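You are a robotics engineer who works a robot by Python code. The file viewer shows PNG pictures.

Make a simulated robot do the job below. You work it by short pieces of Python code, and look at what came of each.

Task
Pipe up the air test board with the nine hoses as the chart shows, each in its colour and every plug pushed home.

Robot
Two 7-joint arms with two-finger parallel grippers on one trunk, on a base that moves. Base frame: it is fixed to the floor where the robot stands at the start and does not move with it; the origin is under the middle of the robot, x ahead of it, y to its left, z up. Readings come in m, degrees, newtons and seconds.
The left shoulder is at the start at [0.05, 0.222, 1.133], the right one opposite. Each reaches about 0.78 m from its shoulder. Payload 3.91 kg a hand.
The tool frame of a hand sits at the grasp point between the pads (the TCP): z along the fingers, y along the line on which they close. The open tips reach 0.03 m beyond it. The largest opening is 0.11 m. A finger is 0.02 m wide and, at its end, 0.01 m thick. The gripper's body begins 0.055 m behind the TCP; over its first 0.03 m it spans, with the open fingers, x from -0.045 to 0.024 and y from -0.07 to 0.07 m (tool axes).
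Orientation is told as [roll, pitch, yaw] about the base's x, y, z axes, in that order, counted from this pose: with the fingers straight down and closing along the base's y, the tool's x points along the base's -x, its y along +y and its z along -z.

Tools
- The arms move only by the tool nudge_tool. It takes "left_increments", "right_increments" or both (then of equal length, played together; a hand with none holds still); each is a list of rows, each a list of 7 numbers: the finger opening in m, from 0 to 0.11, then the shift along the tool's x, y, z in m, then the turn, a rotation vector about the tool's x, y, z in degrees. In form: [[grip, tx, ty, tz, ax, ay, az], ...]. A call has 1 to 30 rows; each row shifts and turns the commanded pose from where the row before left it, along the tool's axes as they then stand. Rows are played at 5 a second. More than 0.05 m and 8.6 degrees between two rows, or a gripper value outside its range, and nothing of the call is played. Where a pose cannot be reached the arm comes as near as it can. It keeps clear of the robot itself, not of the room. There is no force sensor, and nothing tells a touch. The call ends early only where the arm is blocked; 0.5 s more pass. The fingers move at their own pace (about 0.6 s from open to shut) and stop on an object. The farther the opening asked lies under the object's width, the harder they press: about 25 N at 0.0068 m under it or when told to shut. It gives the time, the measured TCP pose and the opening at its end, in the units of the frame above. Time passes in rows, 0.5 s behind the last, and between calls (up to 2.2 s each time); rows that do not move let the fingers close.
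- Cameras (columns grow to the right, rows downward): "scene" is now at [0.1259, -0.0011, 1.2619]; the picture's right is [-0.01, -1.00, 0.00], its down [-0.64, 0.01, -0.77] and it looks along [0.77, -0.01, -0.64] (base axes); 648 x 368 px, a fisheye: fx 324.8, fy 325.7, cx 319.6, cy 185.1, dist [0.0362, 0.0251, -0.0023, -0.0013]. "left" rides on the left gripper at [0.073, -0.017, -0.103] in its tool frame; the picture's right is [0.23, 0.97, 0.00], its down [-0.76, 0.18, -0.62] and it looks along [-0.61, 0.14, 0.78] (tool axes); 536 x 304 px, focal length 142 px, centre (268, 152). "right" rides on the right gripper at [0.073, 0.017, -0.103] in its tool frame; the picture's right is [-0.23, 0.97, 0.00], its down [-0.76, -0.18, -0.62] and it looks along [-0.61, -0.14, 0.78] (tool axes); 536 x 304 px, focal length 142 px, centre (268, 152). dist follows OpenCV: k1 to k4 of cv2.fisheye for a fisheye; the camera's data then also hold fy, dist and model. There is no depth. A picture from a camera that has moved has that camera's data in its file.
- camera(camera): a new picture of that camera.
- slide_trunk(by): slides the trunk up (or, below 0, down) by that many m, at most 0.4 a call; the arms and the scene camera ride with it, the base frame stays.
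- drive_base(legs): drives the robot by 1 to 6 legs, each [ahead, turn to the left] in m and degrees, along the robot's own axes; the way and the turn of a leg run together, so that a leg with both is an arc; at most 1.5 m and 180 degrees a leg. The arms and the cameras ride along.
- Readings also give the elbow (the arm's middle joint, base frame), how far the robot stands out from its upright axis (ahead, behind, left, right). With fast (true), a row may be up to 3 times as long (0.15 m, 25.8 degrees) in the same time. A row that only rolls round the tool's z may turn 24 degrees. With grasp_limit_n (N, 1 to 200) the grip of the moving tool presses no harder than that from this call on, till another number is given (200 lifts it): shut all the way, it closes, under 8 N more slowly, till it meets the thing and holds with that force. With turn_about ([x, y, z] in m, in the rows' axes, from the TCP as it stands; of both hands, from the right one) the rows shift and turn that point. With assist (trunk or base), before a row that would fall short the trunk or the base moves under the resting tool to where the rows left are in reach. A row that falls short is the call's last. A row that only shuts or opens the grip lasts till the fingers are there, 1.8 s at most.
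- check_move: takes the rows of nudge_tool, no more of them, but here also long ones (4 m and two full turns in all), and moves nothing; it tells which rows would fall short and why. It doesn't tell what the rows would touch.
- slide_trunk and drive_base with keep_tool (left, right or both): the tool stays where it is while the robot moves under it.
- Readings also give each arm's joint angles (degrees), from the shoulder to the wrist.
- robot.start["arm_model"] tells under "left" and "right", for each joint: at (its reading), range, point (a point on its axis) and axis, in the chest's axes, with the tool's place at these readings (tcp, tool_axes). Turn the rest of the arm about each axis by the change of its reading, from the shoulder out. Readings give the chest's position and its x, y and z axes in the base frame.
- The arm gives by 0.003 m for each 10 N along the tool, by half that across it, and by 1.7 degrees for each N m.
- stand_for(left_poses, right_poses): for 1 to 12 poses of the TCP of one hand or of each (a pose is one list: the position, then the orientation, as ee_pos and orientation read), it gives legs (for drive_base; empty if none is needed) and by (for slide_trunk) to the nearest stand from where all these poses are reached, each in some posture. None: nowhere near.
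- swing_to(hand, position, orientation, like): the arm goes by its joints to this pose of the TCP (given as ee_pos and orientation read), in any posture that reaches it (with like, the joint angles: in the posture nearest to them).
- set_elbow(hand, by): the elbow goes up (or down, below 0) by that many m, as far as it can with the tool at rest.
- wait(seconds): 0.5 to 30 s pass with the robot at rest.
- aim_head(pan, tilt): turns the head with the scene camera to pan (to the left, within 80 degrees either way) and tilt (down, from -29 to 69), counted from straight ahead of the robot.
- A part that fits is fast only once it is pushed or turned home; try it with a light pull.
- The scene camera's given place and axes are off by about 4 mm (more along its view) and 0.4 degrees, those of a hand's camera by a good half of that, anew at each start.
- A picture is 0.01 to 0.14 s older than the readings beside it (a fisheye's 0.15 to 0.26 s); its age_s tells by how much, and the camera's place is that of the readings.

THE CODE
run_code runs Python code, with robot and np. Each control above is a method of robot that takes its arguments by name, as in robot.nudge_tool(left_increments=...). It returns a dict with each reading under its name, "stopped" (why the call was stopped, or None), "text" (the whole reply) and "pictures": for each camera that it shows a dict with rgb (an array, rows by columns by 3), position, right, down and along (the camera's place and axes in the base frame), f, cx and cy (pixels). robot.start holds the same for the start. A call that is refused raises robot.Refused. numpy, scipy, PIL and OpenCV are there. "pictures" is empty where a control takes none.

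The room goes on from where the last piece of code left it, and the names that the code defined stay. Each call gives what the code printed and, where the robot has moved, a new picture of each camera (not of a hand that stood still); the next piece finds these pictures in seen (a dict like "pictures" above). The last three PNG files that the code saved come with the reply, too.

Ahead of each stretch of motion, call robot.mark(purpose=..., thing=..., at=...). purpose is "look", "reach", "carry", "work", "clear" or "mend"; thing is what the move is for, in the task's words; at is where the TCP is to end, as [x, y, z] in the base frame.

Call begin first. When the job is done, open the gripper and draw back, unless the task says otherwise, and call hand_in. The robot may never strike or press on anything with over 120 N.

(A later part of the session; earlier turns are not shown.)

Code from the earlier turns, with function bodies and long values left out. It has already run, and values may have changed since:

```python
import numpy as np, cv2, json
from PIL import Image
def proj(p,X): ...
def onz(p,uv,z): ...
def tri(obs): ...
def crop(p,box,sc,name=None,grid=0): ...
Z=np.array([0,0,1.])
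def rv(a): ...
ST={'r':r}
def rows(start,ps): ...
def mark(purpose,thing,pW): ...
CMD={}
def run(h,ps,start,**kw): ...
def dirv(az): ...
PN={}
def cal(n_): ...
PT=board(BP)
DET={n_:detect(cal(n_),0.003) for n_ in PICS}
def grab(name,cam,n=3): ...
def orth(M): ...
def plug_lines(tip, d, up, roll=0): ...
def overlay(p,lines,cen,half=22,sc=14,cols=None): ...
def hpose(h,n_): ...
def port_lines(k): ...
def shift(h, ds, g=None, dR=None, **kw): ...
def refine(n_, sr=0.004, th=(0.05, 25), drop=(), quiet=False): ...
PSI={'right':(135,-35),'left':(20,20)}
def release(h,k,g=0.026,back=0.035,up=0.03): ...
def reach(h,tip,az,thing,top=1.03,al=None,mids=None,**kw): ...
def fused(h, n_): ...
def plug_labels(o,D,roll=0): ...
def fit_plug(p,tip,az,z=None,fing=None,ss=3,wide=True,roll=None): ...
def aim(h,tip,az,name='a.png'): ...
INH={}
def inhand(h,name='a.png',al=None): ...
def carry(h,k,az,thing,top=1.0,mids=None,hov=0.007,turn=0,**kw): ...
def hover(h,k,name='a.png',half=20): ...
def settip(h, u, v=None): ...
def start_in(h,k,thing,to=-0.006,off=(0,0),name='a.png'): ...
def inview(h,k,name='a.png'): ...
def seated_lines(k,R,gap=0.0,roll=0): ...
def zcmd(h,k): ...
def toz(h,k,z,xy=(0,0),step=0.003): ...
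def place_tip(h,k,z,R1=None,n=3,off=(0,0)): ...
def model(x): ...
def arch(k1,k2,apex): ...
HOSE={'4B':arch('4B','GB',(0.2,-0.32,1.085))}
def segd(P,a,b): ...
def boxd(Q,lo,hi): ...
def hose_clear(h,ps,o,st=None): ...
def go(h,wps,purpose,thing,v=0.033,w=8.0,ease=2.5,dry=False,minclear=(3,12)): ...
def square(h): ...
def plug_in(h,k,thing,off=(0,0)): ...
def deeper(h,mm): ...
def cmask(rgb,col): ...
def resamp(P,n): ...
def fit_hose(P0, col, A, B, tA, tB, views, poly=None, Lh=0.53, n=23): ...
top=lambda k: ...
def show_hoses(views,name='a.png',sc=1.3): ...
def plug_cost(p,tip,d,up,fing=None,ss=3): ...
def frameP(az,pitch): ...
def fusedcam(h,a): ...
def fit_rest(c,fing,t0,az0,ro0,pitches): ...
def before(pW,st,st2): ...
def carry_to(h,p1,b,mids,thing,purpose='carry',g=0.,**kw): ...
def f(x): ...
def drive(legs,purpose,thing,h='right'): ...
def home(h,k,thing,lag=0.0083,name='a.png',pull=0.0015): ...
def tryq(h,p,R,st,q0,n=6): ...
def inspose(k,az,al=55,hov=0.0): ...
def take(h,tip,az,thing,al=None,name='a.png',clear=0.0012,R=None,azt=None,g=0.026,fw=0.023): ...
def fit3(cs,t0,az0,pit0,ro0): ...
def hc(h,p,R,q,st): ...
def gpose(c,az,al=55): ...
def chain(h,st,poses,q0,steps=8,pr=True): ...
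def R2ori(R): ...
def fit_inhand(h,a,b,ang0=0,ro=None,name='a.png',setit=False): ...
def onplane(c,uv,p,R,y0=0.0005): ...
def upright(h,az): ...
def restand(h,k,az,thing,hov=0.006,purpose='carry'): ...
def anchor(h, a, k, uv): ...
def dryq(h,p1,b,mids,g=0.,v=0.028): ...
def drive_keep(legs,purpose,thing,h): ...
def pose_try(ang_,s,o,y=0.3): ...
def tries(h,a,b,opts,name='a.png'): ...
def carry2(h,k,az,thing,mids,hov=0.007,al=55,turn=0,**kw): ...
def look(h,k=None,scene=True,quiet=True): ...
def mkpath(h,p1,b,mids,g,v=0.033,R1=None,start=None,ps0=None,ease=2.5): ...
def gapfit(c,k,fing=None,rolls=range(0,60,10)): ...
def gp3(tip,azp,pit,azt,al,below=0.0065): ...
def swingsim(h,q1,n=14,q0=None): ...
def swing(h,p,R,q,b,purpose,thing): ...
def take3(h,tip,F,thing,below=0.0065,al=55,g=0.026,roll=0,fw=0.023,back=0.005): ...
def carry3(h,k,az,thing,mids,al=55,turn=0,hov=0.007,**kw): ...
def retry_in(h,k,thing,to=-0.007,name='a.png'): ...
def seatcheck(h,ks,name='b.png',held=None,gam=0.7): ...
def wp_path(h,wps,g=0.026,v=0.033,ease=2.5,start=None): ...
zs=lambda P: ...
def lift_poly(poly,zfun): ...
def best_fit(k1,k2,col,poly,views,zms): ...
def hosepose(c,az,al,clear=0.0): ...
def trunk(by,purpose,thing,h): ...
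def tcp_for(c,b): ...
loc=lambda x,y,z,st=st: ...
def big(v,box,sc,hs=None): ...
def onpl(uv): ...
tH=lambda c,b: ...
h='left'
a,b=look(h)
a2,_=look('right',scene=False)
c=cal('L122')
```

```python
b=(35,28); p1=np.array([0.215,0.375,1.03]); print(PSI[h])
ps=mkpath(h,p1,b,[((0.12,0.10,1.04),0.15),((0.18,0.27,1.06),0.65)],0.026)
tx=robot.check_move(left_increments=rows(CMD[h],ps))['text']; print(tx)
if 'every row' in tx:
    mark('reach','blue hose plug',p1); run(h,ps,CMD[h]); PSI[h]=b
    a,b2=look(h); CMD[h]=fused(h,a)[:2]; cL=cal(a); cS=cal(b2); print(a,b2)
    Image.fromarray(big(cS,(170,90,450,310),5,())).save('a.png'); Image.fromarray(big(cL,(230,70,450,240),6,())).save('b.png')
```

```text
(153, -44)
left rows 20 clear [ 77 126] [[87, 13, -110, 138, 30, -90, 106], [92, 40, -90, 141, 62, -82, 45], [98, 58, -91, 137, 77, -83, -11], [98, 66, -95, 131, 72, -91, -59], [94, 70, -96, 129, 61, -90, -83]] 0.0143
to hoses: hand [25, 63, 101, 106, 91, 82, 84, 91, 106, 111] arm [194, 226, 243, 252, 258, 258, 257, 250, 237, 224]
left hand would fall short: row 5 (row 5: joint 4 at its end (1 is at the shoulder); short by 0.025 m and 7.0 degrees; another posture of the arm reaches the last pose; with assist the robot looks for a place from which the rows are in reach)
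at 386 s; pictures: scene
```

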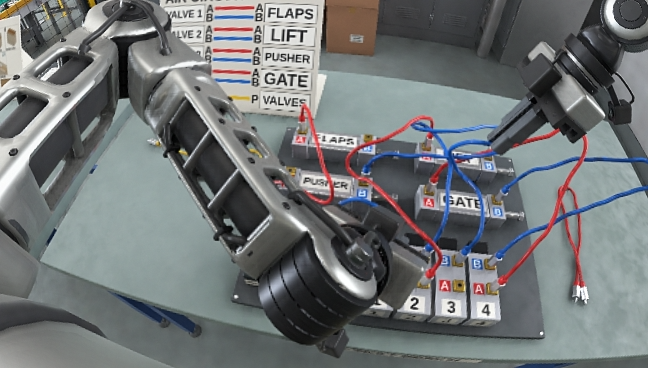

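```python
ps=mkpath(h,p1,b,[((0.14,0.08,1.04),0.25),((0.20,0.25,1.06),0.7)],0.026)
tx=robot.check_move(left_increments=rows(CMD[h],ps))['text']; print(tx)
if 'every row' in tx:
    mark('reach','blue hose plug',p1); run(h,ps,CMD[h]); PSI[h]=b
    a,b2=look(h); CMD[h]=fused(h,a)[:2]; cL=cal(a); cS=cal(b2); print(a,b2)
    Image.fromarray(big(cS,(170,90,450,310),5,())).save('a.png'); Image.fromarray(big(cL,(230,70,450,240),6,())).save('b.png')
```

```text
left rows 19 clear [ 75 125] [[87, 12, -110, 138, 31, -90, 105], [100, 28, -99, 135, 62, -76, 51], [103, 47, -98, 130, 79, -81, -11], [100, 63, -99, 129, 70, -90, -65], [96, 70, -99, 129, 62, -90, -82]] 0.0002
to hoses: hand [23, 39, 64, 78, 106, 79, 75, 82, 110, 109] arm [193, 213, 236, 240, 252, 253, 250, 241, 228, 223]
every row is in reach
>> left joints allow a turn about the tool's z of: [100.0, -250.0]
rows 19 err mm [-0.5  1.6  1.8] deg [ 0.17 -0.25  0.45]
left p [0.2145 0.3766 1.0318] z [ 0.386  0.275 -0.88 ] x [0.717 0.511 0.474] w 0.0262 q [120.6, 66.2, -125.9, 129.6, 66.2, -81.5, -77.8] elb [-0.011  0.56   1.26 ] t 389.8
L124 S124
at 390 s; pictures: scene, left, a.png, b.png
```

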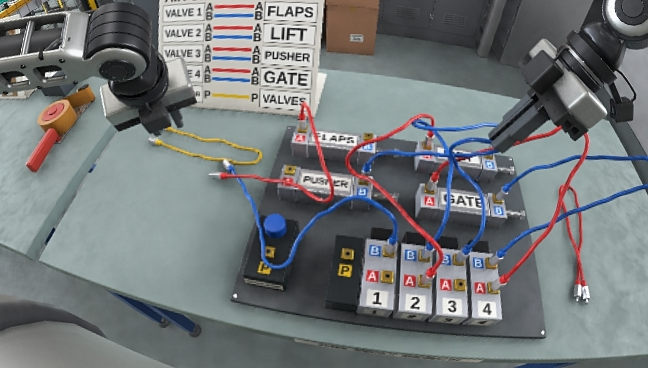

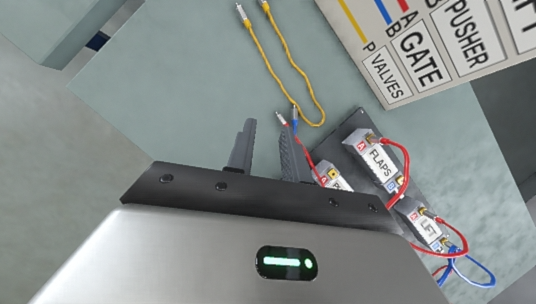

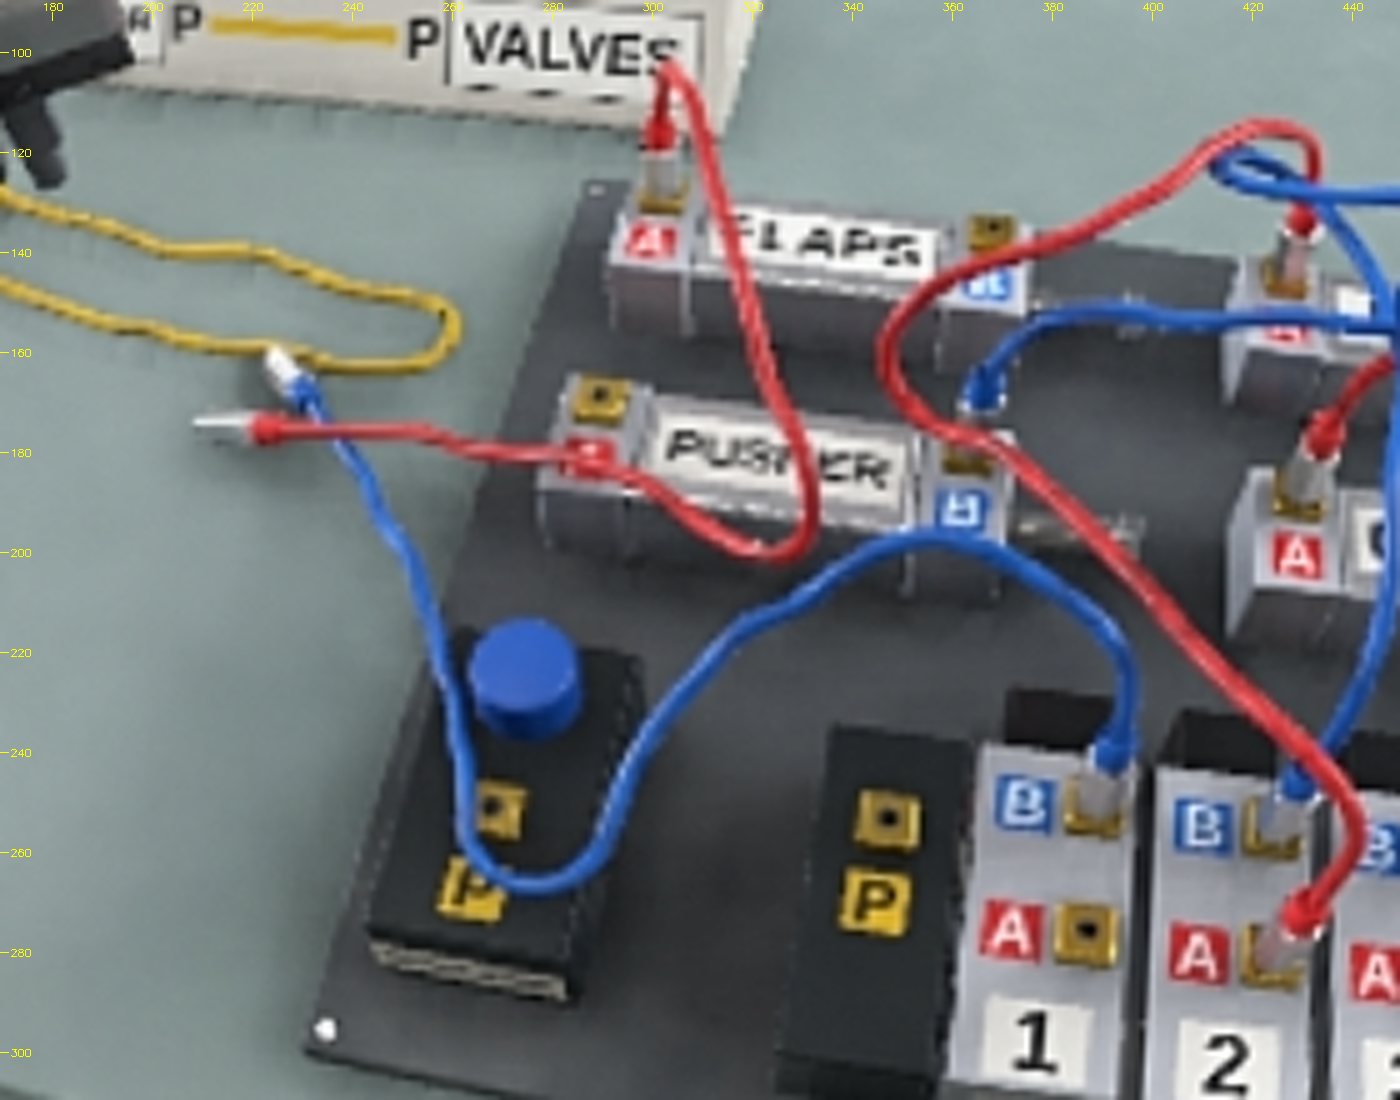

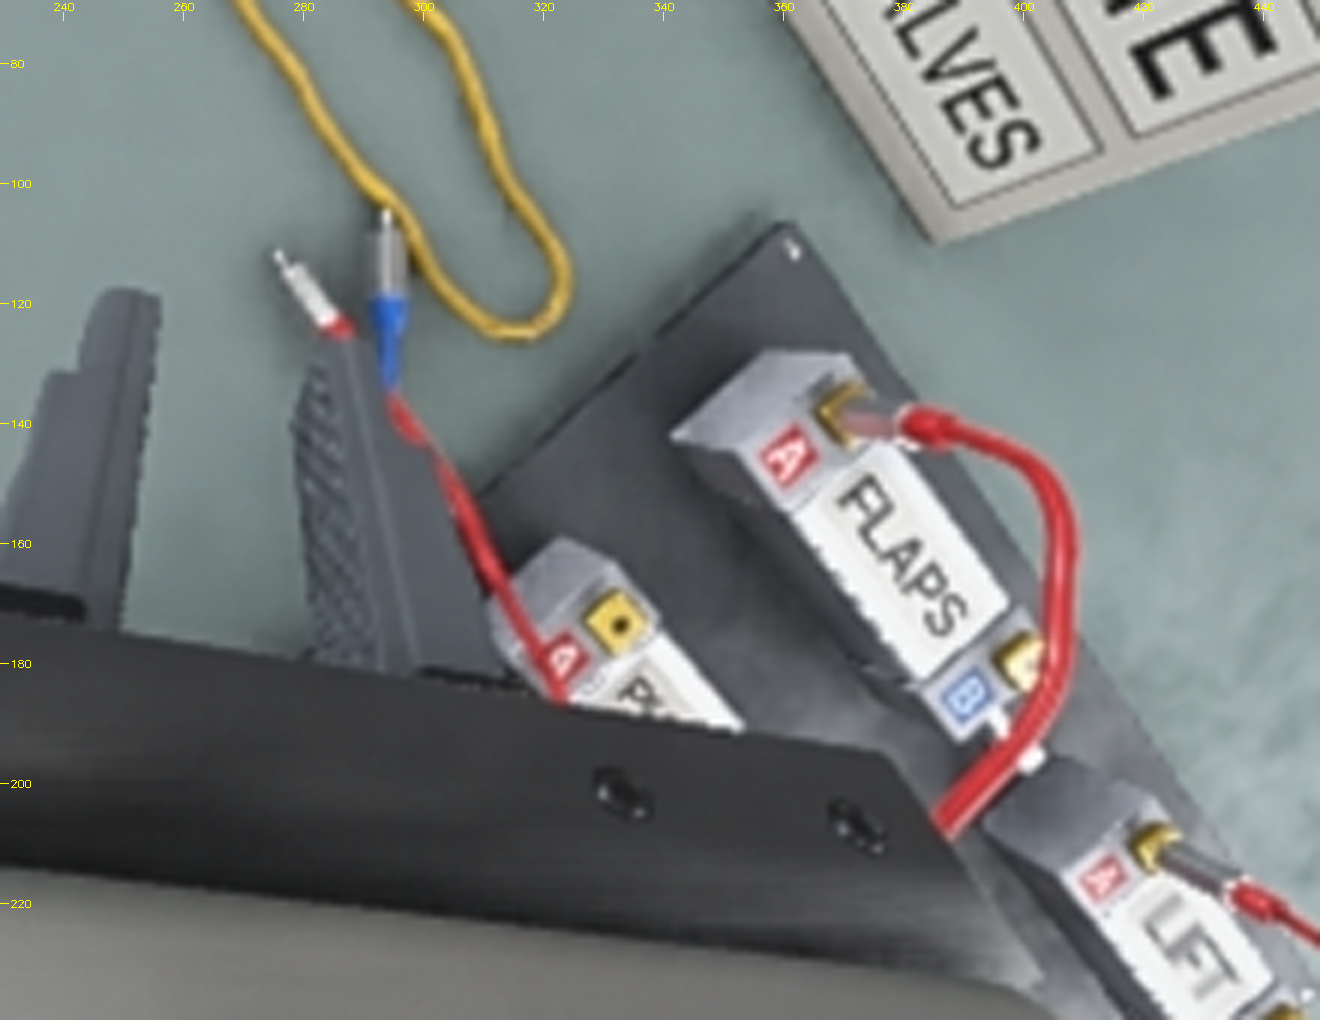

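```python
cLf,p,R=fusedcam(h,a); print(len(DET[a]),len(DET[b2]))
for nm,u1,u2 in [('red tip',(208,175.5),(275.3,111.3)),('red boot',(219.5,175.3),(284.3,122.5)),('blue tip',(223.5,159.5),(293.7,104.5)),('blue boot',(228.5,166),(294,119))]:
    print(nm,*tri([(cS,u1),(cL,u2)]))
fing=(p,R,ST['r'][h+'_gripper_width'])
T,_=tri([(cS,(208,175.5)),(cL,(275.3,111.3))]); B,_=tri([(cS,(219.5,175.3)),(cL,(284.3,122.5))]); az0=np.degrees(np.arctan2(*(T-B)[1::-1]))
tR,azR,pitR,roR=fit3([(cL,fing),(cS,None)],np.r_[T[:2],0.827],az0,12,0)
T,_=tri([(cS,(223.5,159.5)),(cL,(293.7,104.5))]); B,_=tri([(cS,(228.5,166)),(cL,(294,119))]); az0=np.degrees(np.arctan2(*(T-B)[1::-1]))
tB,azB,pitB,roB=fit3([(cL,fing),(cS,None)],np.r_[T[:2],0.828],az0,8,0)
LL=[]
for t,az_,pit,ro in((tR,azR,pitR,roR),(tB,azB,pitB,roB)): F=frameP(az_,pit); LL+=plug_lines(t,F[:,0],F[:,2],-ro)
cen=(tR+tB)/2-[0.01,0.02,0]
Image.fromarray(np.hstack([overlay(cL,LL,cen,22,14),overlay(cS,LL,cen,22,14)])).save('a.png')
```

```text
6 23
red tip [0.2774 0.3845 0.8211] [[0.4, -0.3], [-0.4, 0.0]]
red boot [0.2737 0.3535 0.8327] [[0.5, -0.4], [-0.6, 0.0]]
blue tip [0.3197 0.366  0.8246] [[-0.4, 0.4], [0.5, -0.1]]
blue boot [0.2964 0.3432 0.8348] [[-0.2, 0.2], [0.3, -0.0]]
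[0.2761 0.3827 0.827 ] az 86.0 pitch 11.8 roll -1 [1.1 1.1] 20.72
[0.3143 0.3677 0.8238] az 55.5 pitch 11.6 roll 2 [ 0.1 -0.1] 44.11
at 390 s; pictures: a.png
```

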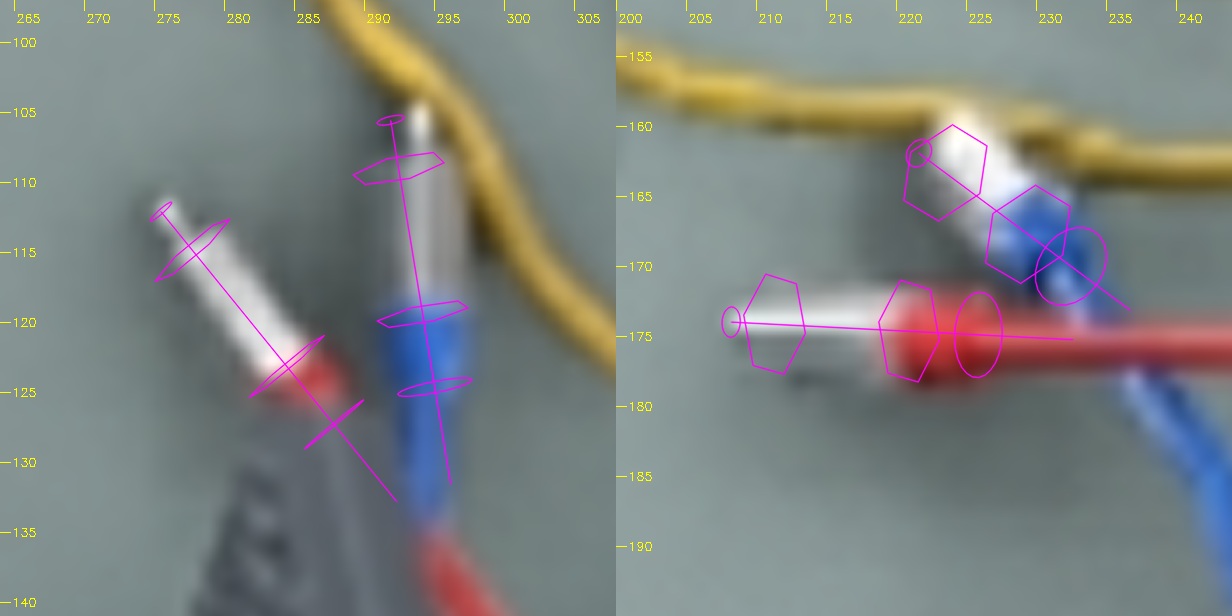

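```python
polyF=np.array([(301.5,116),(302,107),(303.5,102),(308,110),(316,137),(325,167),(331,187),(329,198),(322,200),(310,193),(297,185),(280,180.5),(262,178),(245,175.5),(226,175)],float)
Bt=tR-0.044*frameP(azR,pitR)[:,0]
P0=lift_poly(polyF,lambda t:np.interp(t,[0,0.07,0.2,0.5,0.7,1],[0.916,0.95,0.97,0.93,0.88,0.837])); P0[0]=top('FA')
HOSE['FA']=fit_hose(P0,'r',top('FA'),Bt,Z,-frameP(azR,pitR)[:,0],[cS,cL,cal('L122')],(cS,polyF)); print(HOSE['FA'][::3].round(3).tolist())
polyB=np.array([(392.5,241),(395,228),(391,214),(375,202),(357,196),(340,202),(325,210),(312,219),(300,235),(292,253),(284,264),(273,266.5),(264,261),(261,245),(257,220),(250,198),(241,182),(231,169)],float)
Bt=np.array([0.287,0.334,0.837]); P0=lift_poly(polyB,lambda t:np.interp(t,[0,0.07,0.2,0.45,0.7,1],[0.916,0.95,0.96,0.9,0.88,0.837])); P0[0]=top('1B')
HOSE['1B']=fit_hose(P0,'b',top('1B'),Bt,Z,-frameP(45,12)[:,0],[cS,cal('L122')],(cS,polyB)); print(HOSE['1B'][::3].round(3).tolist())
gP,gR=gp3(tR,azR,pitR,azR,55); pre=gP-0.022*gR[:,2]+[0,0,0.022]; b=(azR,55-pitR); p0=CMD[h][0]
ps=mkpath(h,pre,b,[(p0+(pre-p0)*[0.75,0.75,0.5],0.72)],0.022,R1=gR)
tx=robot.check_move(left_increments=rows(CMD[h],ps))['text']; print(tx)
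if 'every row' in tx:
    mark('reach','red hose plug',gP); run(h,ps,CMD[h]); PSI[h]=b
    a1,_=look(h,scene=False); c1,p,R=fusedcam(h,a1); CMD[h]=(p,R); f1=(p,R,ST['r'][h+'_gripper_width'])
    out=fit_rest(c1,f1,tR,azR,roR,(6,10,14,18,22))
    Image.fromarray(big(c1,(220,85,330,180),9,())).save('a.png')
```

```text
[[0.383, 0.206, 0.916], [0.367, 0.198, 0.952], [0.335, 0.186, 0.972], [0.298, 0.172, 0.978], [0.261, 0.157, 0.978], [0.225, 0.141, 0.969], [0.199, 0.125, 0.945], [0.2, 0.131, 0.907], [0.222, 0.154, 0.883], [0.243, 0.186, 0.873], [0.253, 0.225, 0.868], [0.261, 0.263, 0.857], [0.27, 0.301, 0.846], [0.273, 0.34, 0.836]]
[[0.142, 0.024, 0.916], [0.154, 0.036, 0.951], [0.171, 0.069, 0.96], [0.176, 0.104, 0.943], [0.164, 0.134, 0.92], [0.136, 0.155, 0.903], [0.1, 0.168, 0.891], [0.093, 0.202, 0.88], [0.127, 0.221, 0.874], [0.163, 0.238, 0.867], [0.197, 0.256, 0.858], [0.23, 0.279, 0.851], [0.26, 0.305, 0.844], [0.287, 0.334, 0.837]]
left rows 10 clear [41 68] [[117, 66, -122, 129, 66, -84, -77], [93, 43, -109, 108, 61, -102, -42], [81, 30, -110, 87, 61, -103, -30]] 0.0002
to hoses: hand [151, 122, 86, 45, 20] arm [252, 213, 154, 85, 27]
every row is in reach
>> left joints allow a turn about the tool's z of: [150.0, -210.0]
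rows 10 err mm [-0.4 -2.2 -0.9] deg [ 0.3   0.05 -0.18]
left p [0.2721 0.3284 0.8912] z [ 0.049  0.687 -0.725] x [0.054 0.723 0.688] w 0.022 q [89.1, 25.7, -123.4, 86.6, 70.4, -95.0, -25.6] elb [0.138 0.402 1.189] t 392.3
6 10.96 [0.2763 0.3821 0.8292] 84.0 -2
10 11.17 [0.2764 0.381  0.8286] 83.6 -4
14 10.64 [0.2763 0.38   0.8281] 83.2 2
18 11.02 [0.2762 0.379  0.8275] 83.1 -4
22 10.95 [0.2764 0.3773 0.827 ] 82.1 -5
at 392 s; pictures: scene, left, a.png
```

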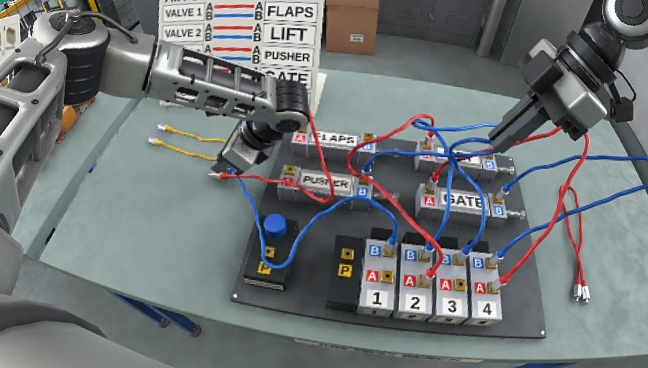

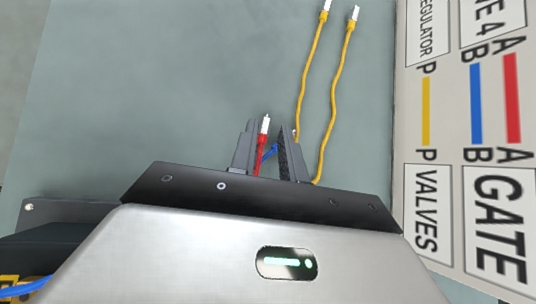

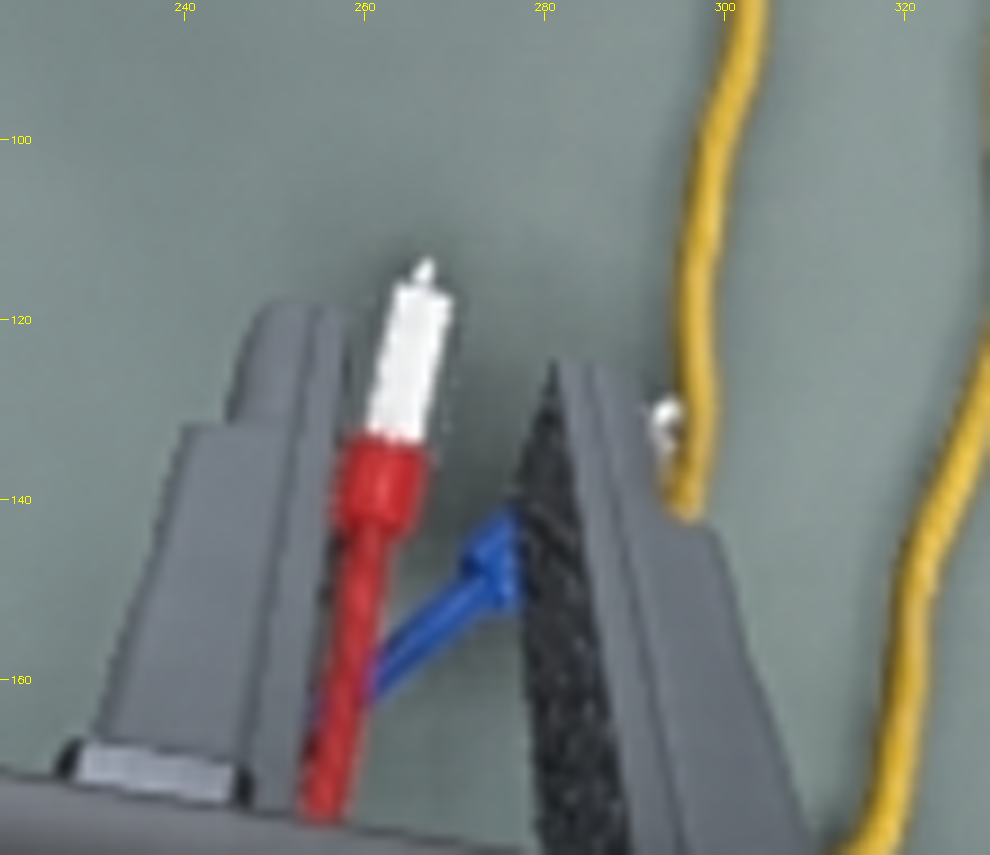

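```python
t3,az3,pit3,ro3=fit3([(c1,f1),(cL,fing),(cS,None)],np.array([0.2763,0.3805,0.8275]),83.5,14,0)
```

```text
[0.2763 0.3804 0.8269] az 83.5 pitch 14.4 roll -2 [ 0.3 -1.   0.4  0.4] 34.11
at 392 s; pictures: none, as the robot has not moved
```

```python
take3(h,t3,frameP(az3,pit3),'red hose plug',below=0.0075,al=56,g=0.022,roll=0,fw=0.023,back=0.003)
```

```text
clear [ 3 38]
>> left joints allow a turn about the tool's z of: [140.0, -230.0]
rows 8 err mm [0.1 0.6 1. ] deg [-0.36  0.19  0.11]
left p [0.2722 0.3447 0.8555] z [ 0.072  0.655 -0.752] x [0.086 0.748 0.659] w 0.0141 q [85.7, 27.7, -124.6, 85.5, 66.3, -89.1, -27.4] elb [0.133 0.414 1.168] t 394.2
no marks
in hand [ 8.8  0.5 45.3] [0.564 0.    0.826] slid 0.0 0 0 px [269.2 115.7] corner 3.5
at 394 s; pictures: scene, left, a.png
```

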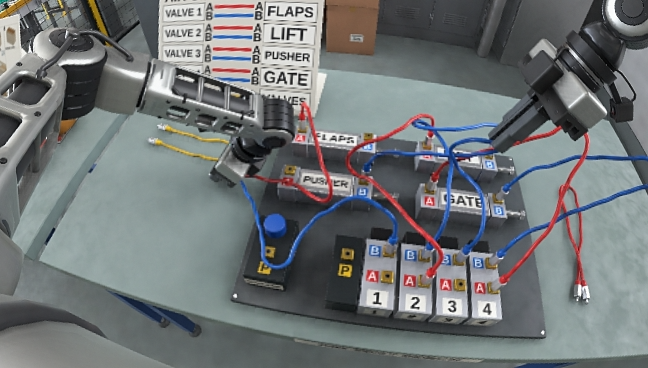

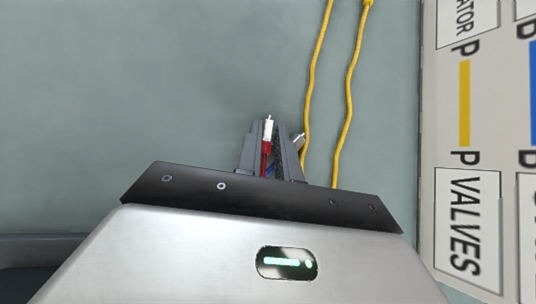

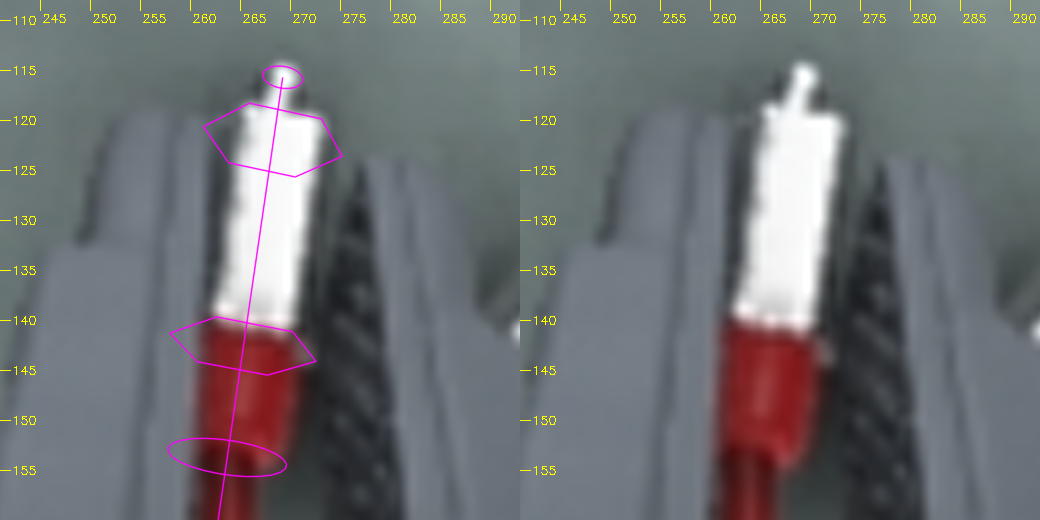

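```python
p0=CMD[h][0]; HOSE_F=HOSE.pop('FA')
mids=[(p0+[-0.004,0.004,0.05],(85,38)),((0.225,0.345,0.99),(97,20)),((0.15,0.25,1.02),(115,2)),((0.105,0.11,1.0),(138,-18)),((0.03,),(152,-32))]
carry3(h,'1A',-26,'red hose plug',mids,al=56,dry=True,v=0.027)
```

```text
end [0.083  0.032  0.9293]
[[84, 29, -121, 86, 64, -92, -29], [88, 42, -106, 99, 69, -101, -31], [93, 55, -96, 116, 88, -98, -13], [93, 51, -92, 129, 91, -88, 18], [90, 36, -94, 136, 75, -79, 58], [82, 11, -102, 133, 45, -89, 97], [76, 10, -108, 131, 32, -91, 102]]
rows 24 clear [ 7 42] [0 0] sim end [  76.   10. -108.  131.   32.  -91.  102.] max err 0.0002
to hoses: hand [11, 36, 79, 121, 130, 120, 101, 80, 57, 48, 34, 30] arm [94, 126, 183, 242, 263, 260, 250, 235, 219, 207, 185, 164]
NOT RUN: every row is in reach
at 394 s; pictures: scene
```

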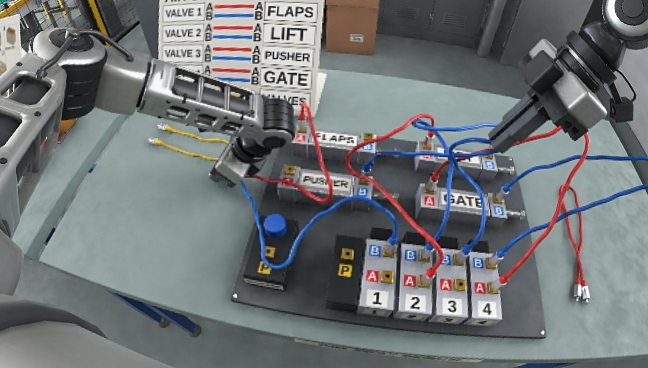

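```python
carry3(h,'1A',-26,'red hose plug',mids,al=56,v=0.027)
```

```text
end [0.083  0.032  0.9293]
rows 24 clear [ 7 42] [0 0] sim end [  76.   10. -108.  131.   32.  -91.  102.] max err 0.0002
to hoses: hand [11, 36, 79, 121, 130, 120, 101, 80, 57, 48, 34, 30] arm [94, 126, 183, 242, 263, 260, 250, 235, 219, 207, 185, 164]
>> left joints allow a turn about the tool's z of: [130.0, -130.0]
rows 24 err mm [-1.6  2.   3. ] deg [-0.26  0.03 -0.12]
left p [0.0814 0.034  0.9323] z [ 0.506 -0.252 -0.825] x [-0.742  0.361 -0.565] w 0.0141 q [84.0, 6.3, -114.3, 130.7, 35.4, -85.9, 110.2] elb [0.152 0.302 1.17 ] t 399.3
marks ['h1A', 'l1A', 'l1B', 'l2A', 'h3A', 'l3A', 'l4A', 'lPB', 'hRP', 'hVP', 'lVP']
tip-hole mm [-0.3 -0.1 10. ] axis [ 0.001 -0.007 -1.   ] hole px resid [-0.07  0.02]
at 399 s; pictures: scene, left, a.png
```

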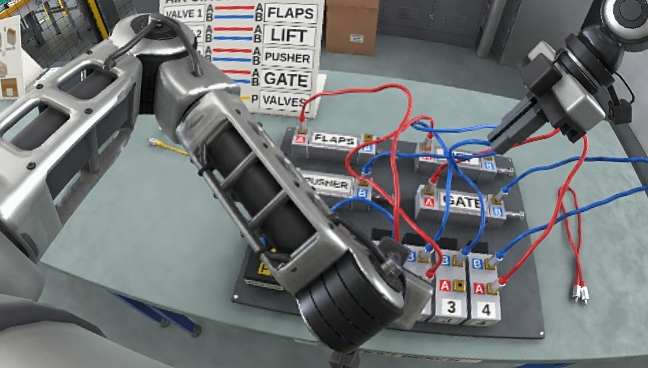

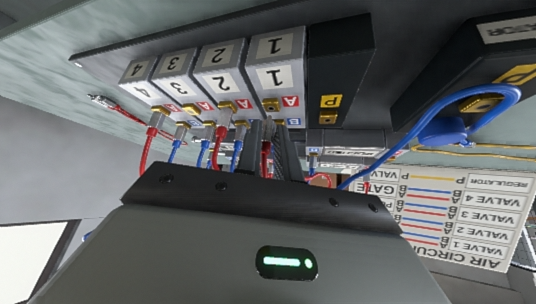

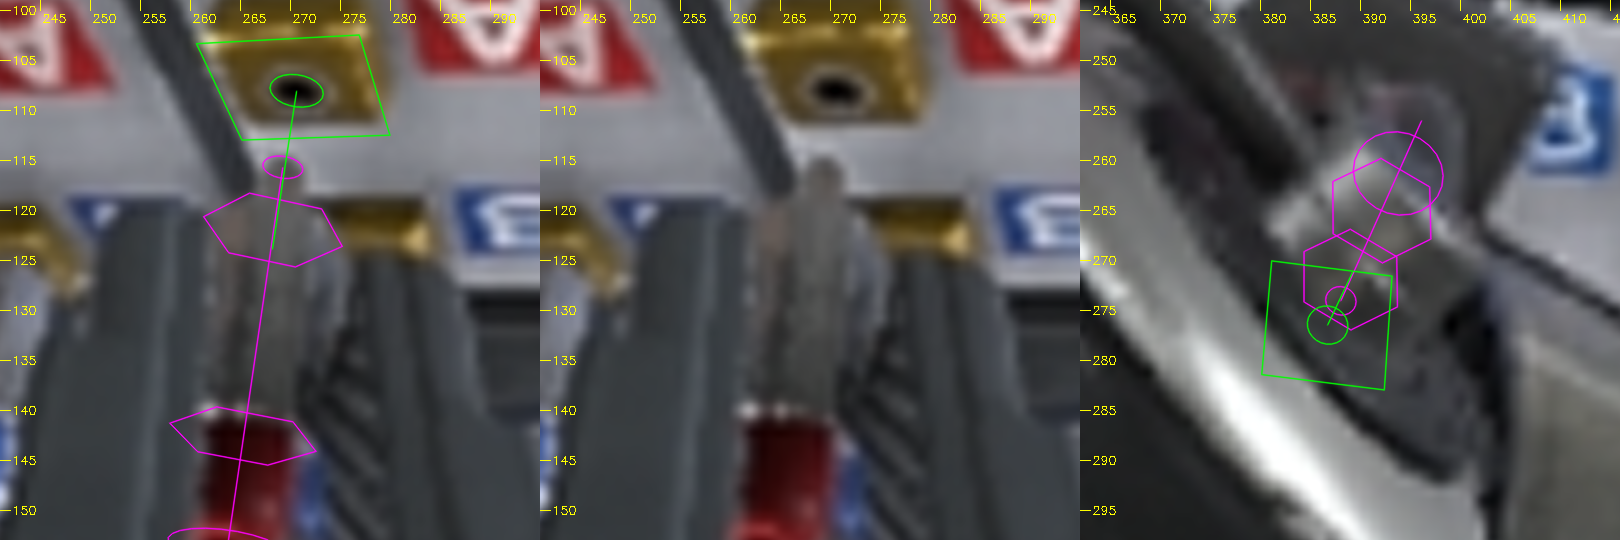

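```python
deeper(h,0.8); plug_in(h,'1A','red hose')
```

```text
correct [ 0.4 -0.4  9.6]
>> left joints allow a turn about the tool's z of: [120.0, -130.0]
rows 6 err mm [2.2 0.4 6.8] deg [-0.36 -1.01  0.21]
left p [0.0845 0.033  0.9219] z [ 0.522 -0.258 -0.813] x [-0.732  0.353 -0.582] w 0.014 q [82.5, 6.3, -116.1, 129.8, 31.8, -85.8, 110.7] elb [0.149 0.303 1.157] t 400.8
tip-hole [ 3.2 -0.2 -0.6] lag [2.3 0.1 6.4]
DID NOT ENTER
at 401 s; pictures: scene, left, a.png
```

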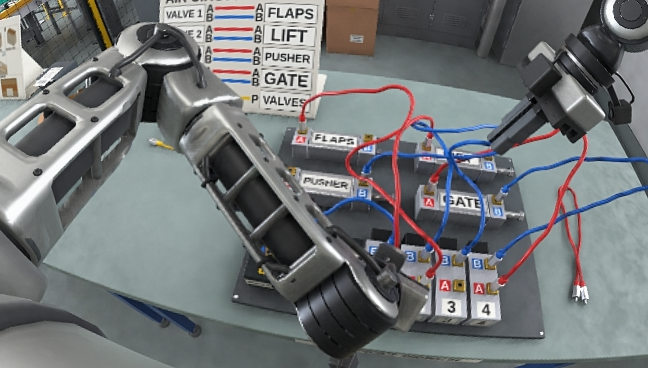

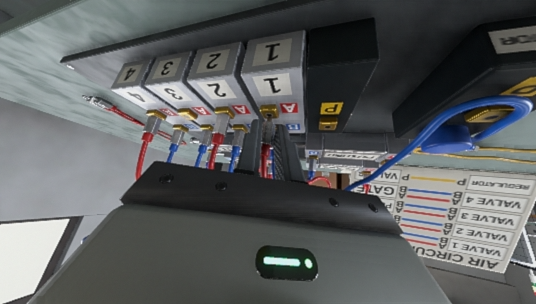

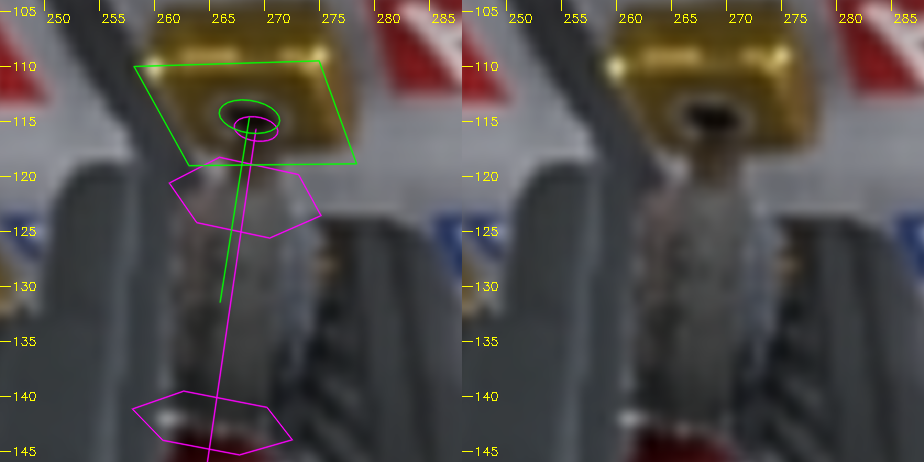

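```python
grab('Lx','left',8); refine('Lx',0.006,(0.09,15),drop=('h1A',),quiet=False); c=cal('Lx'); c2=dict(c); c2['rgb']=np.clip(255*(c['rgb']/255.)**0.65*1.15,0,255).astype(np.uint8)
grab('Rx','right',8); refine('Rx',0.006,(0.09,15),drop=('h1A',),quiet=False); cr=cal('Rx'); cr2=dict(cr); cr2['rgb']=np.clip(255*(cr['rgb']/255.)**0.8*1.05,0,255).astype(np.uint8)
p,R=hpose(h,'Lx'); I=INH[h]; L=plug_lines(p+R@I['tip'],R@I['d'],R@I['up'],-I['roll'])+port_lines('1A'); cols=[(255,0,255)]*5+[(0,255,0)]*3; cen=PT['h1A']+[0,0,0.016]
Image.fromarray(np.hstack([overlay(c2,[],cen,26,17),overlay(cr2,L,cen,13,17,cols).repeat(1,0) if False else np.vstack([overlay(cr2,L,cen,13,17,cols),overlay(cr2,[],cen,13,17)])])).save('a.png')
for v in(116,116.5,117,117.5,118): print(v,((onz(c,(269.2,v),PT['h1A'][2])-PT['h1A'])*1e3).round(1))
print(proj(c,PT['h1A']))
```

```text
Lx [ 0.9 -0.7 -0.1] [-0.04  0.01 -0.11] {'l1A': [0.3, 0.1], 'l1B': [0.1, 0.1], 'l2A': [0.1, 0.1], 'h3A': [0.4, 0.2], 'l3A': [-0.2, -0.1], 'l4A': [-0.3, -0.1], 'lPB': [0.0, 0.3], 'hRP': [-0.0, -0.3], 'hVP': [-0.1, -0.1], 'lVP': [-0.0, -0.0]}
Rx [-0.5 -0.2  0.9] [-0.02 -0.02 -0.01] {'l1B': [-1.4, -0.2], 'l2A': [1.4, -0.6], 'h3A': [-0.4, 0.1], 'l3A': [-0.0, 0.0], 'lGA': [0.1, 0.1], 'lFB': [-0.1, -0.1], 'lLA': [0.1, -0.0], 'lVP': [0.1, 0.4]}
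116 [ 2.8 -0.1  0. ]
116.5 [ 3.8 -0.4  0. ]
117 [ 4.9 -0.7  0. ]
117.5 [ 5.9 -0.9  0. ]
118 [ 7.  -1.2  0. ]
[268.658 114.597]
at 401 s; pictures: a.png
```

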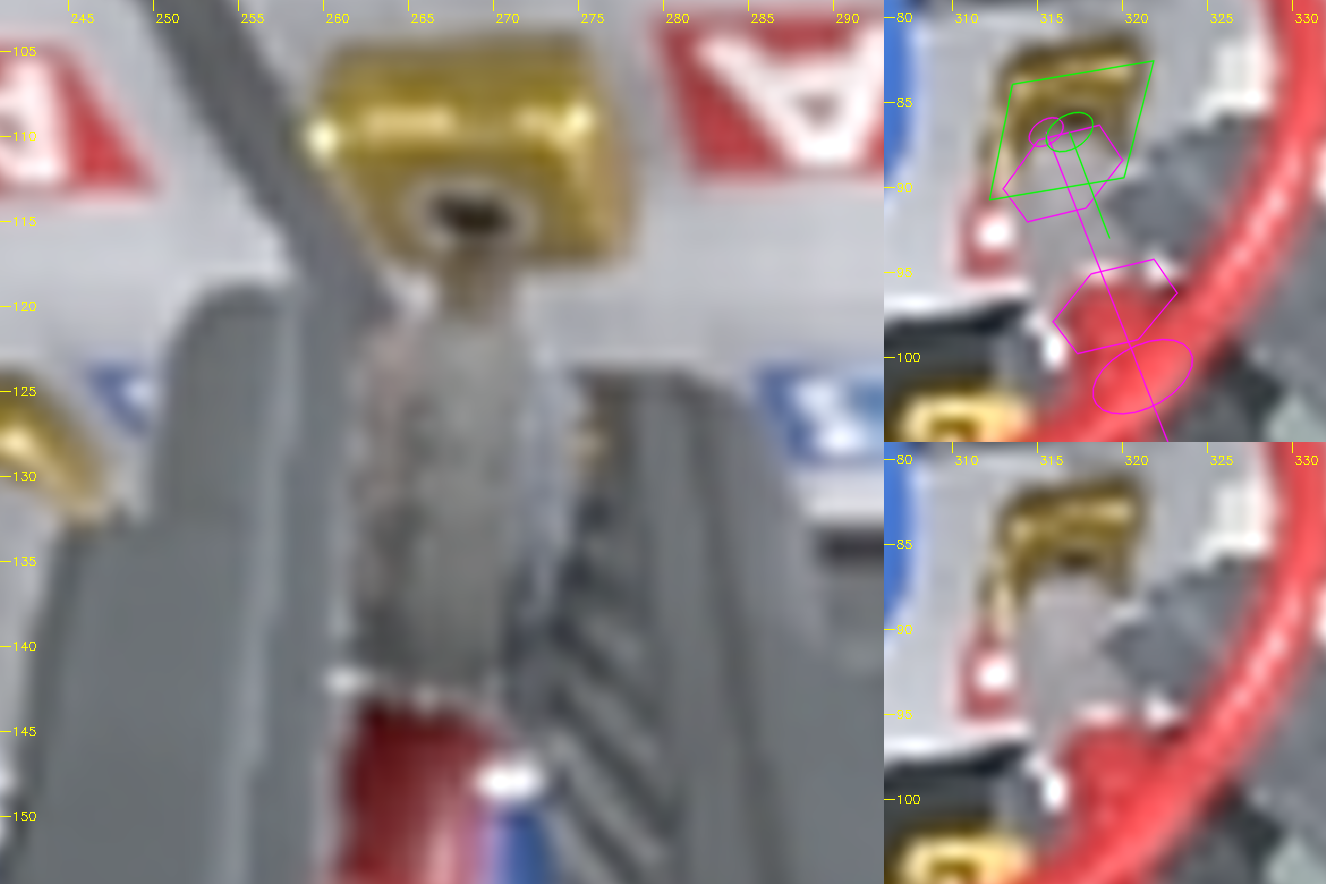

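```python
fing=(p,R,ST['r'][h+'_gripper_width']); fw_=dirv(-26); res=[]
t0=PT['h1A']+0.0045*fw_; d0=R@I['d']; up0=R@I['up']; print('axis now',d0.round(3))
cfL=plug_cost(c,t0,d0,up0,fing); cfR=plug_cost(cr,t0,d0,up0,fing)
for off in(2,3,4,5,6,7):
    row=[]
    for tl in(-8,-4,0,4,8,12):
        Rr=rv(R[:,1]*np.radians(tl)); dd=Rr@d0; up=Rr@up0; G=np.array([dd,np.cross(up,dd),up]).T
        row.append(min((cfL(PT['h1A']+off*1e-3*fw_+s*1e-3*R[:,1],G,ro),cfR(PT['h1A']+off*1e-3*fw_+s*1e-3*R[:,1],G,ro),s,ro) for s in(0,0.7,1.4) for ro in(0,15,30,45)))
    print(off,[(round(float(x[0]),1),round(float(x[1]),1),x[2],x[3]) for x in row])
print('tilt + moves the tip along',(rv(R[:,1]*np.radians(5))@d0-d0).round(3),'y axis',R[:,1].round(2))
```

```text
axis now [ 0.022 -0.017 -1.   ]
2 [(19.1, 23.6, 0.7, 0), (19.1, 23.2, 0.7, 0), (18.9, 22.9, 1.4, 0), (18.8, 22.7, 1.4, 0), (18.5, 22.4, 1.4, 0), (18.5, 22.3, 1.4, 15)]
3 [(19.2, 23.0, 0.7, 0), (19.2, 22.9, 1.4, 0), (18.9, 22.7, 1.4, 0), (18.7, 22.6, 1.4, 0), (18.5, 22.6, 1.4, 0), (18.6, 22.9, 1.4, 30)]
4 [(19.3, 22.7, 0.7, 0), (19.1, 22.7, 1.4, 0), (18.9, 22.7, 1.4, 0), (18.6, 22.7, 1.4, 0), (18.4, 23.0, 1.4, 15), (18.6, 23.6, 1.4, 15)]
5 [(19.3, 22.5, 0.7, 15), (19.1, 22.9, 1.4, 0), (18.8, 23.1, 1.4, 0), (18.5, 23.3, 1.4, 15), (18.5, 23.9, 1.4, 30), (18.7, 24.6, 1.4, 15)]
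6 [(19.3, 23.0, 1.4, 0), (19.0, 23.4, 1.4, 0), (18.8, 23.8, 1.4, 0), (18.4, 24.3, 1.4, 15), (18.5, 24.9, 1.4, 30), (18.9, 25.6, 1.4, 15)]
7 [(19.2, 23.5, 1.4, 0), (19.0, 23.5, 0.7, 15), (18.7, 24.4, 1.4, 15), (18.4, 25.3, 1.4, 15), (18.6, 25.9, 1.4, 15), (19.0, 26.4, 1.4, 30)]
tilt + moves the tip along [-0.078  0.038  0.001] y axis [ 0.44  0.9  -0.01]
at 401 s; pictures: none, as the robot has not moved
```

```python
Tt=PT['h1A']+[0.0050,-0.0007,0]; old=INH[h]['tip'].copy(); INH[h]['tip']=R.T@(Tt-p); print((INH[h]['tip']-old)*1e3,proj(c,Tt))
e=retry_in(h,'1A','red hose',to=-0.004)
```

```text
[-1.9435  0.447   0.8073] [269.2007 117.0722]
correct [ 2.  -0.5 -7.1]
>> left joints allow a turn about the tool's z of: [130.0, -130.0]
rows 7 err mm [ 1.1 -0.9  2.3] deg [-0.08 -0.25 -0.05]
left p [0.0814 0.0322 0.9205] z [ 0.51  -0.256 -0.821] x [-0.738  0.359 -0.571] w 0.0142 q [82.1, 6.4, -116.0, 129.8, 32.3, -85.5, 110.4] elb [0.152 0.303 1.157] t 402.5
tip-hole [ 2.2 -0.4 -2.1] lag [ 1.9 -0.3  1.7]
at 402 s; pictures: scene, a.png
```

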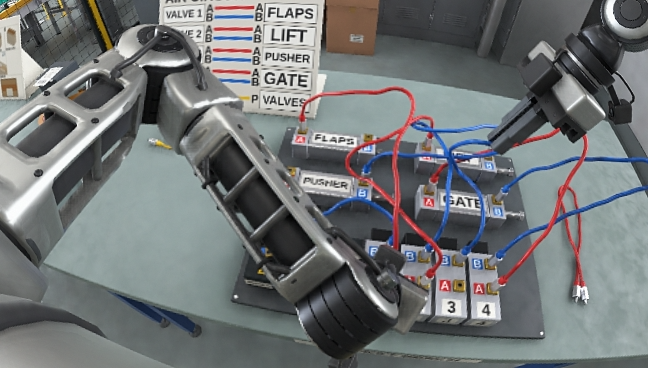

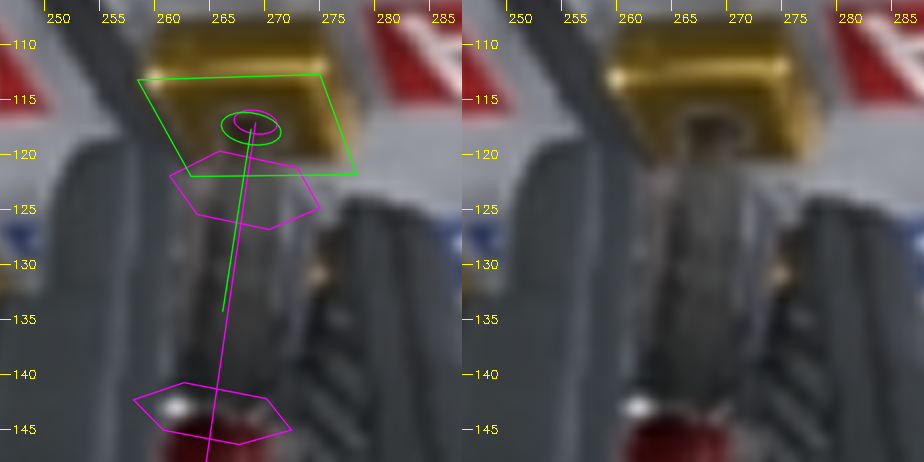

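```python
cPrev=c2
grab('Ly','left',10); refine('Ly',0.006,(0.09,15),drop=('h1A',),quiet=True); c=cal('Ly'); c2=dict(c); c2['rgb']=np.clip(255*(c['rgb']/255.)**0.6*1.25,0,255).astype(np.uint8)
grab('Ry','right',10); PN['Ry']=PN['Rx']; cr=cal('Ry'); cr3=dict(cr); cr3['rgb']=np.clip(255*(cr['rgb']/255.)**0.8*1.05,0,255).astype(np.uint8)
Image.fromarray(np.hstack([crop(cPrev,(252,104,286,152),18,None,5),crop(c2,(252,104,286,152),18,None,5),np.vstack([crop(cr2,(305,79,329,103),18,None,5),crop(cr3,(305,79,329,103),18,None,5)])])).save('a.png')
p,R=hpose(h,'Ly'); print((p+R@INH[h]['tip']-PT['h1A'])*1e3,(p-CMD[h][0])*1e3,proj(c,PT['h1A']))
```

```text
[ 2.1894 -0.3898 -2.1485] [ 2.0254 -0.2113  1.7392] [268.7631 117.6811]
at 402 s; pictures: a.png
```

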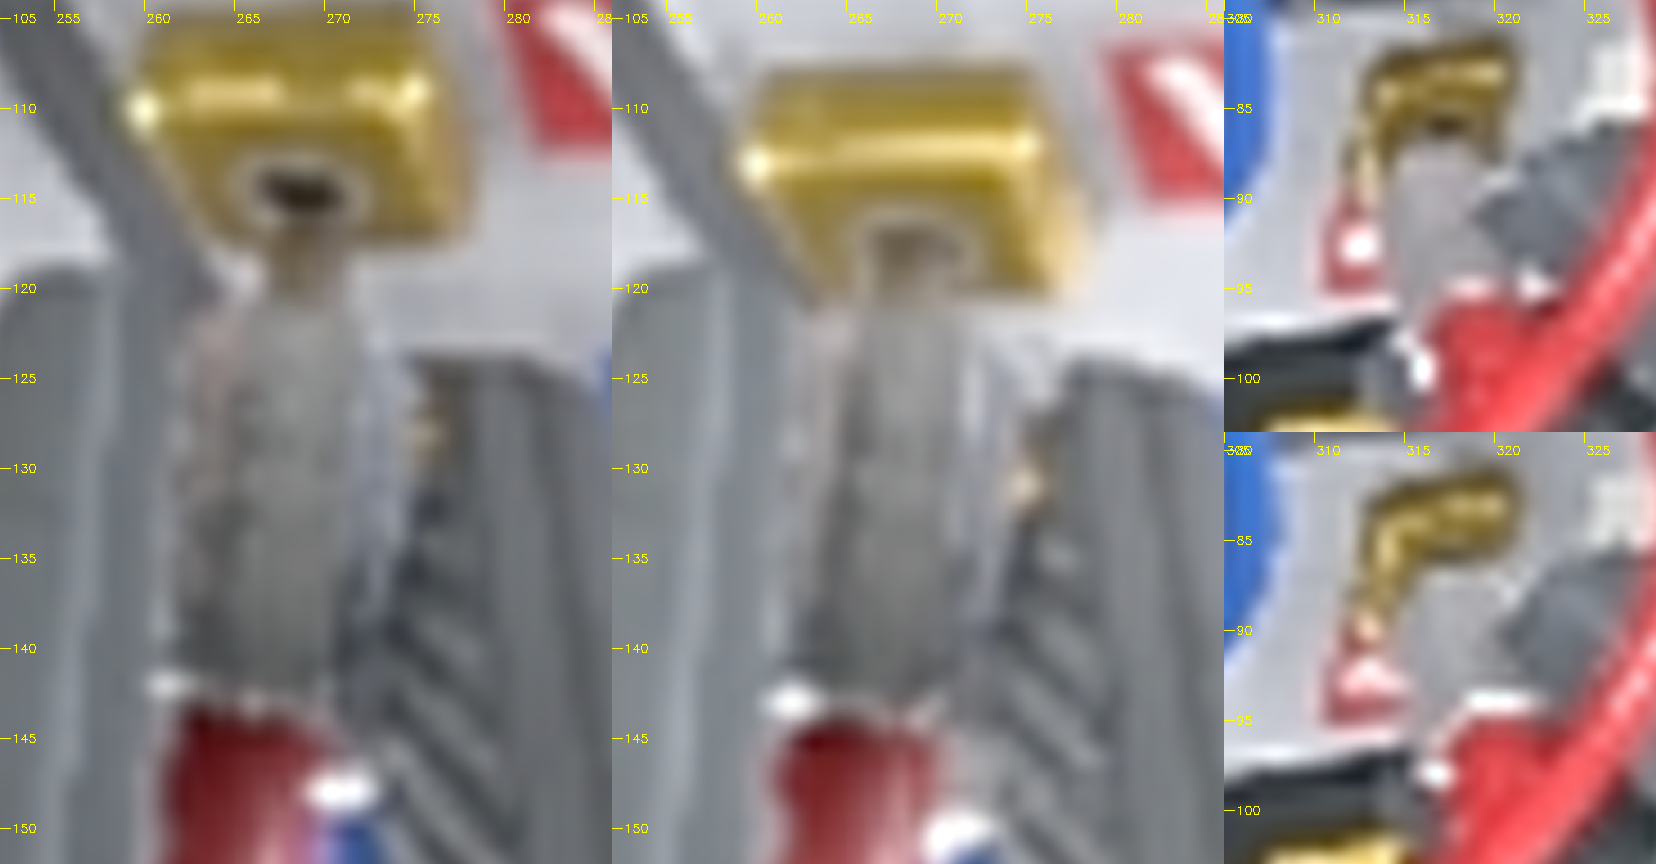

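```python
mark('work','red hose plug into valve 1 A',CMD[h][0]+[0,0,-0.003])
shift(h,[[-0.0002,0,-0.001],[-0.0004,0,-0.002],[-0.0004,0,-0.0028]]); e=inview(h,'1A','b.png')
grab('Lz','left',10); c3=dict(cal('Lz')); c3['rgb']=np.clip(255*(c3['rgb']/255.)**0.6*1.25,0,255).astype(np.uint8)
Image.fromarray(np.hstack([crop(c2,(252,104,286,152),18,None,5),crop(c3,(252,104,286,152),18,None,5)])).save('a.png')
```

```text
>> left joints allow a turn about the tool's z of: [120.0, -130.0]
rows 3 err mm [ 0.7 -0.2  2.8] deg [-0.15 -0.77  0.17]
left p [0.0806 0.0329 0.9182] z [ 0.519 -0.255 -0.816] x [-0.734  0.356 -0.578] w 0.0142 q [81.7, 6.1, -116.4, 129.7, 31.5, -86.1, 110.8] elb [0.15  0.301 1.155] t 403.3
tip-hole [ 2.3 -0.4 -4. ] lag [ 2.1 -0.3  2.5]
at 403 s; pictures: scene, b.png, a.png
```

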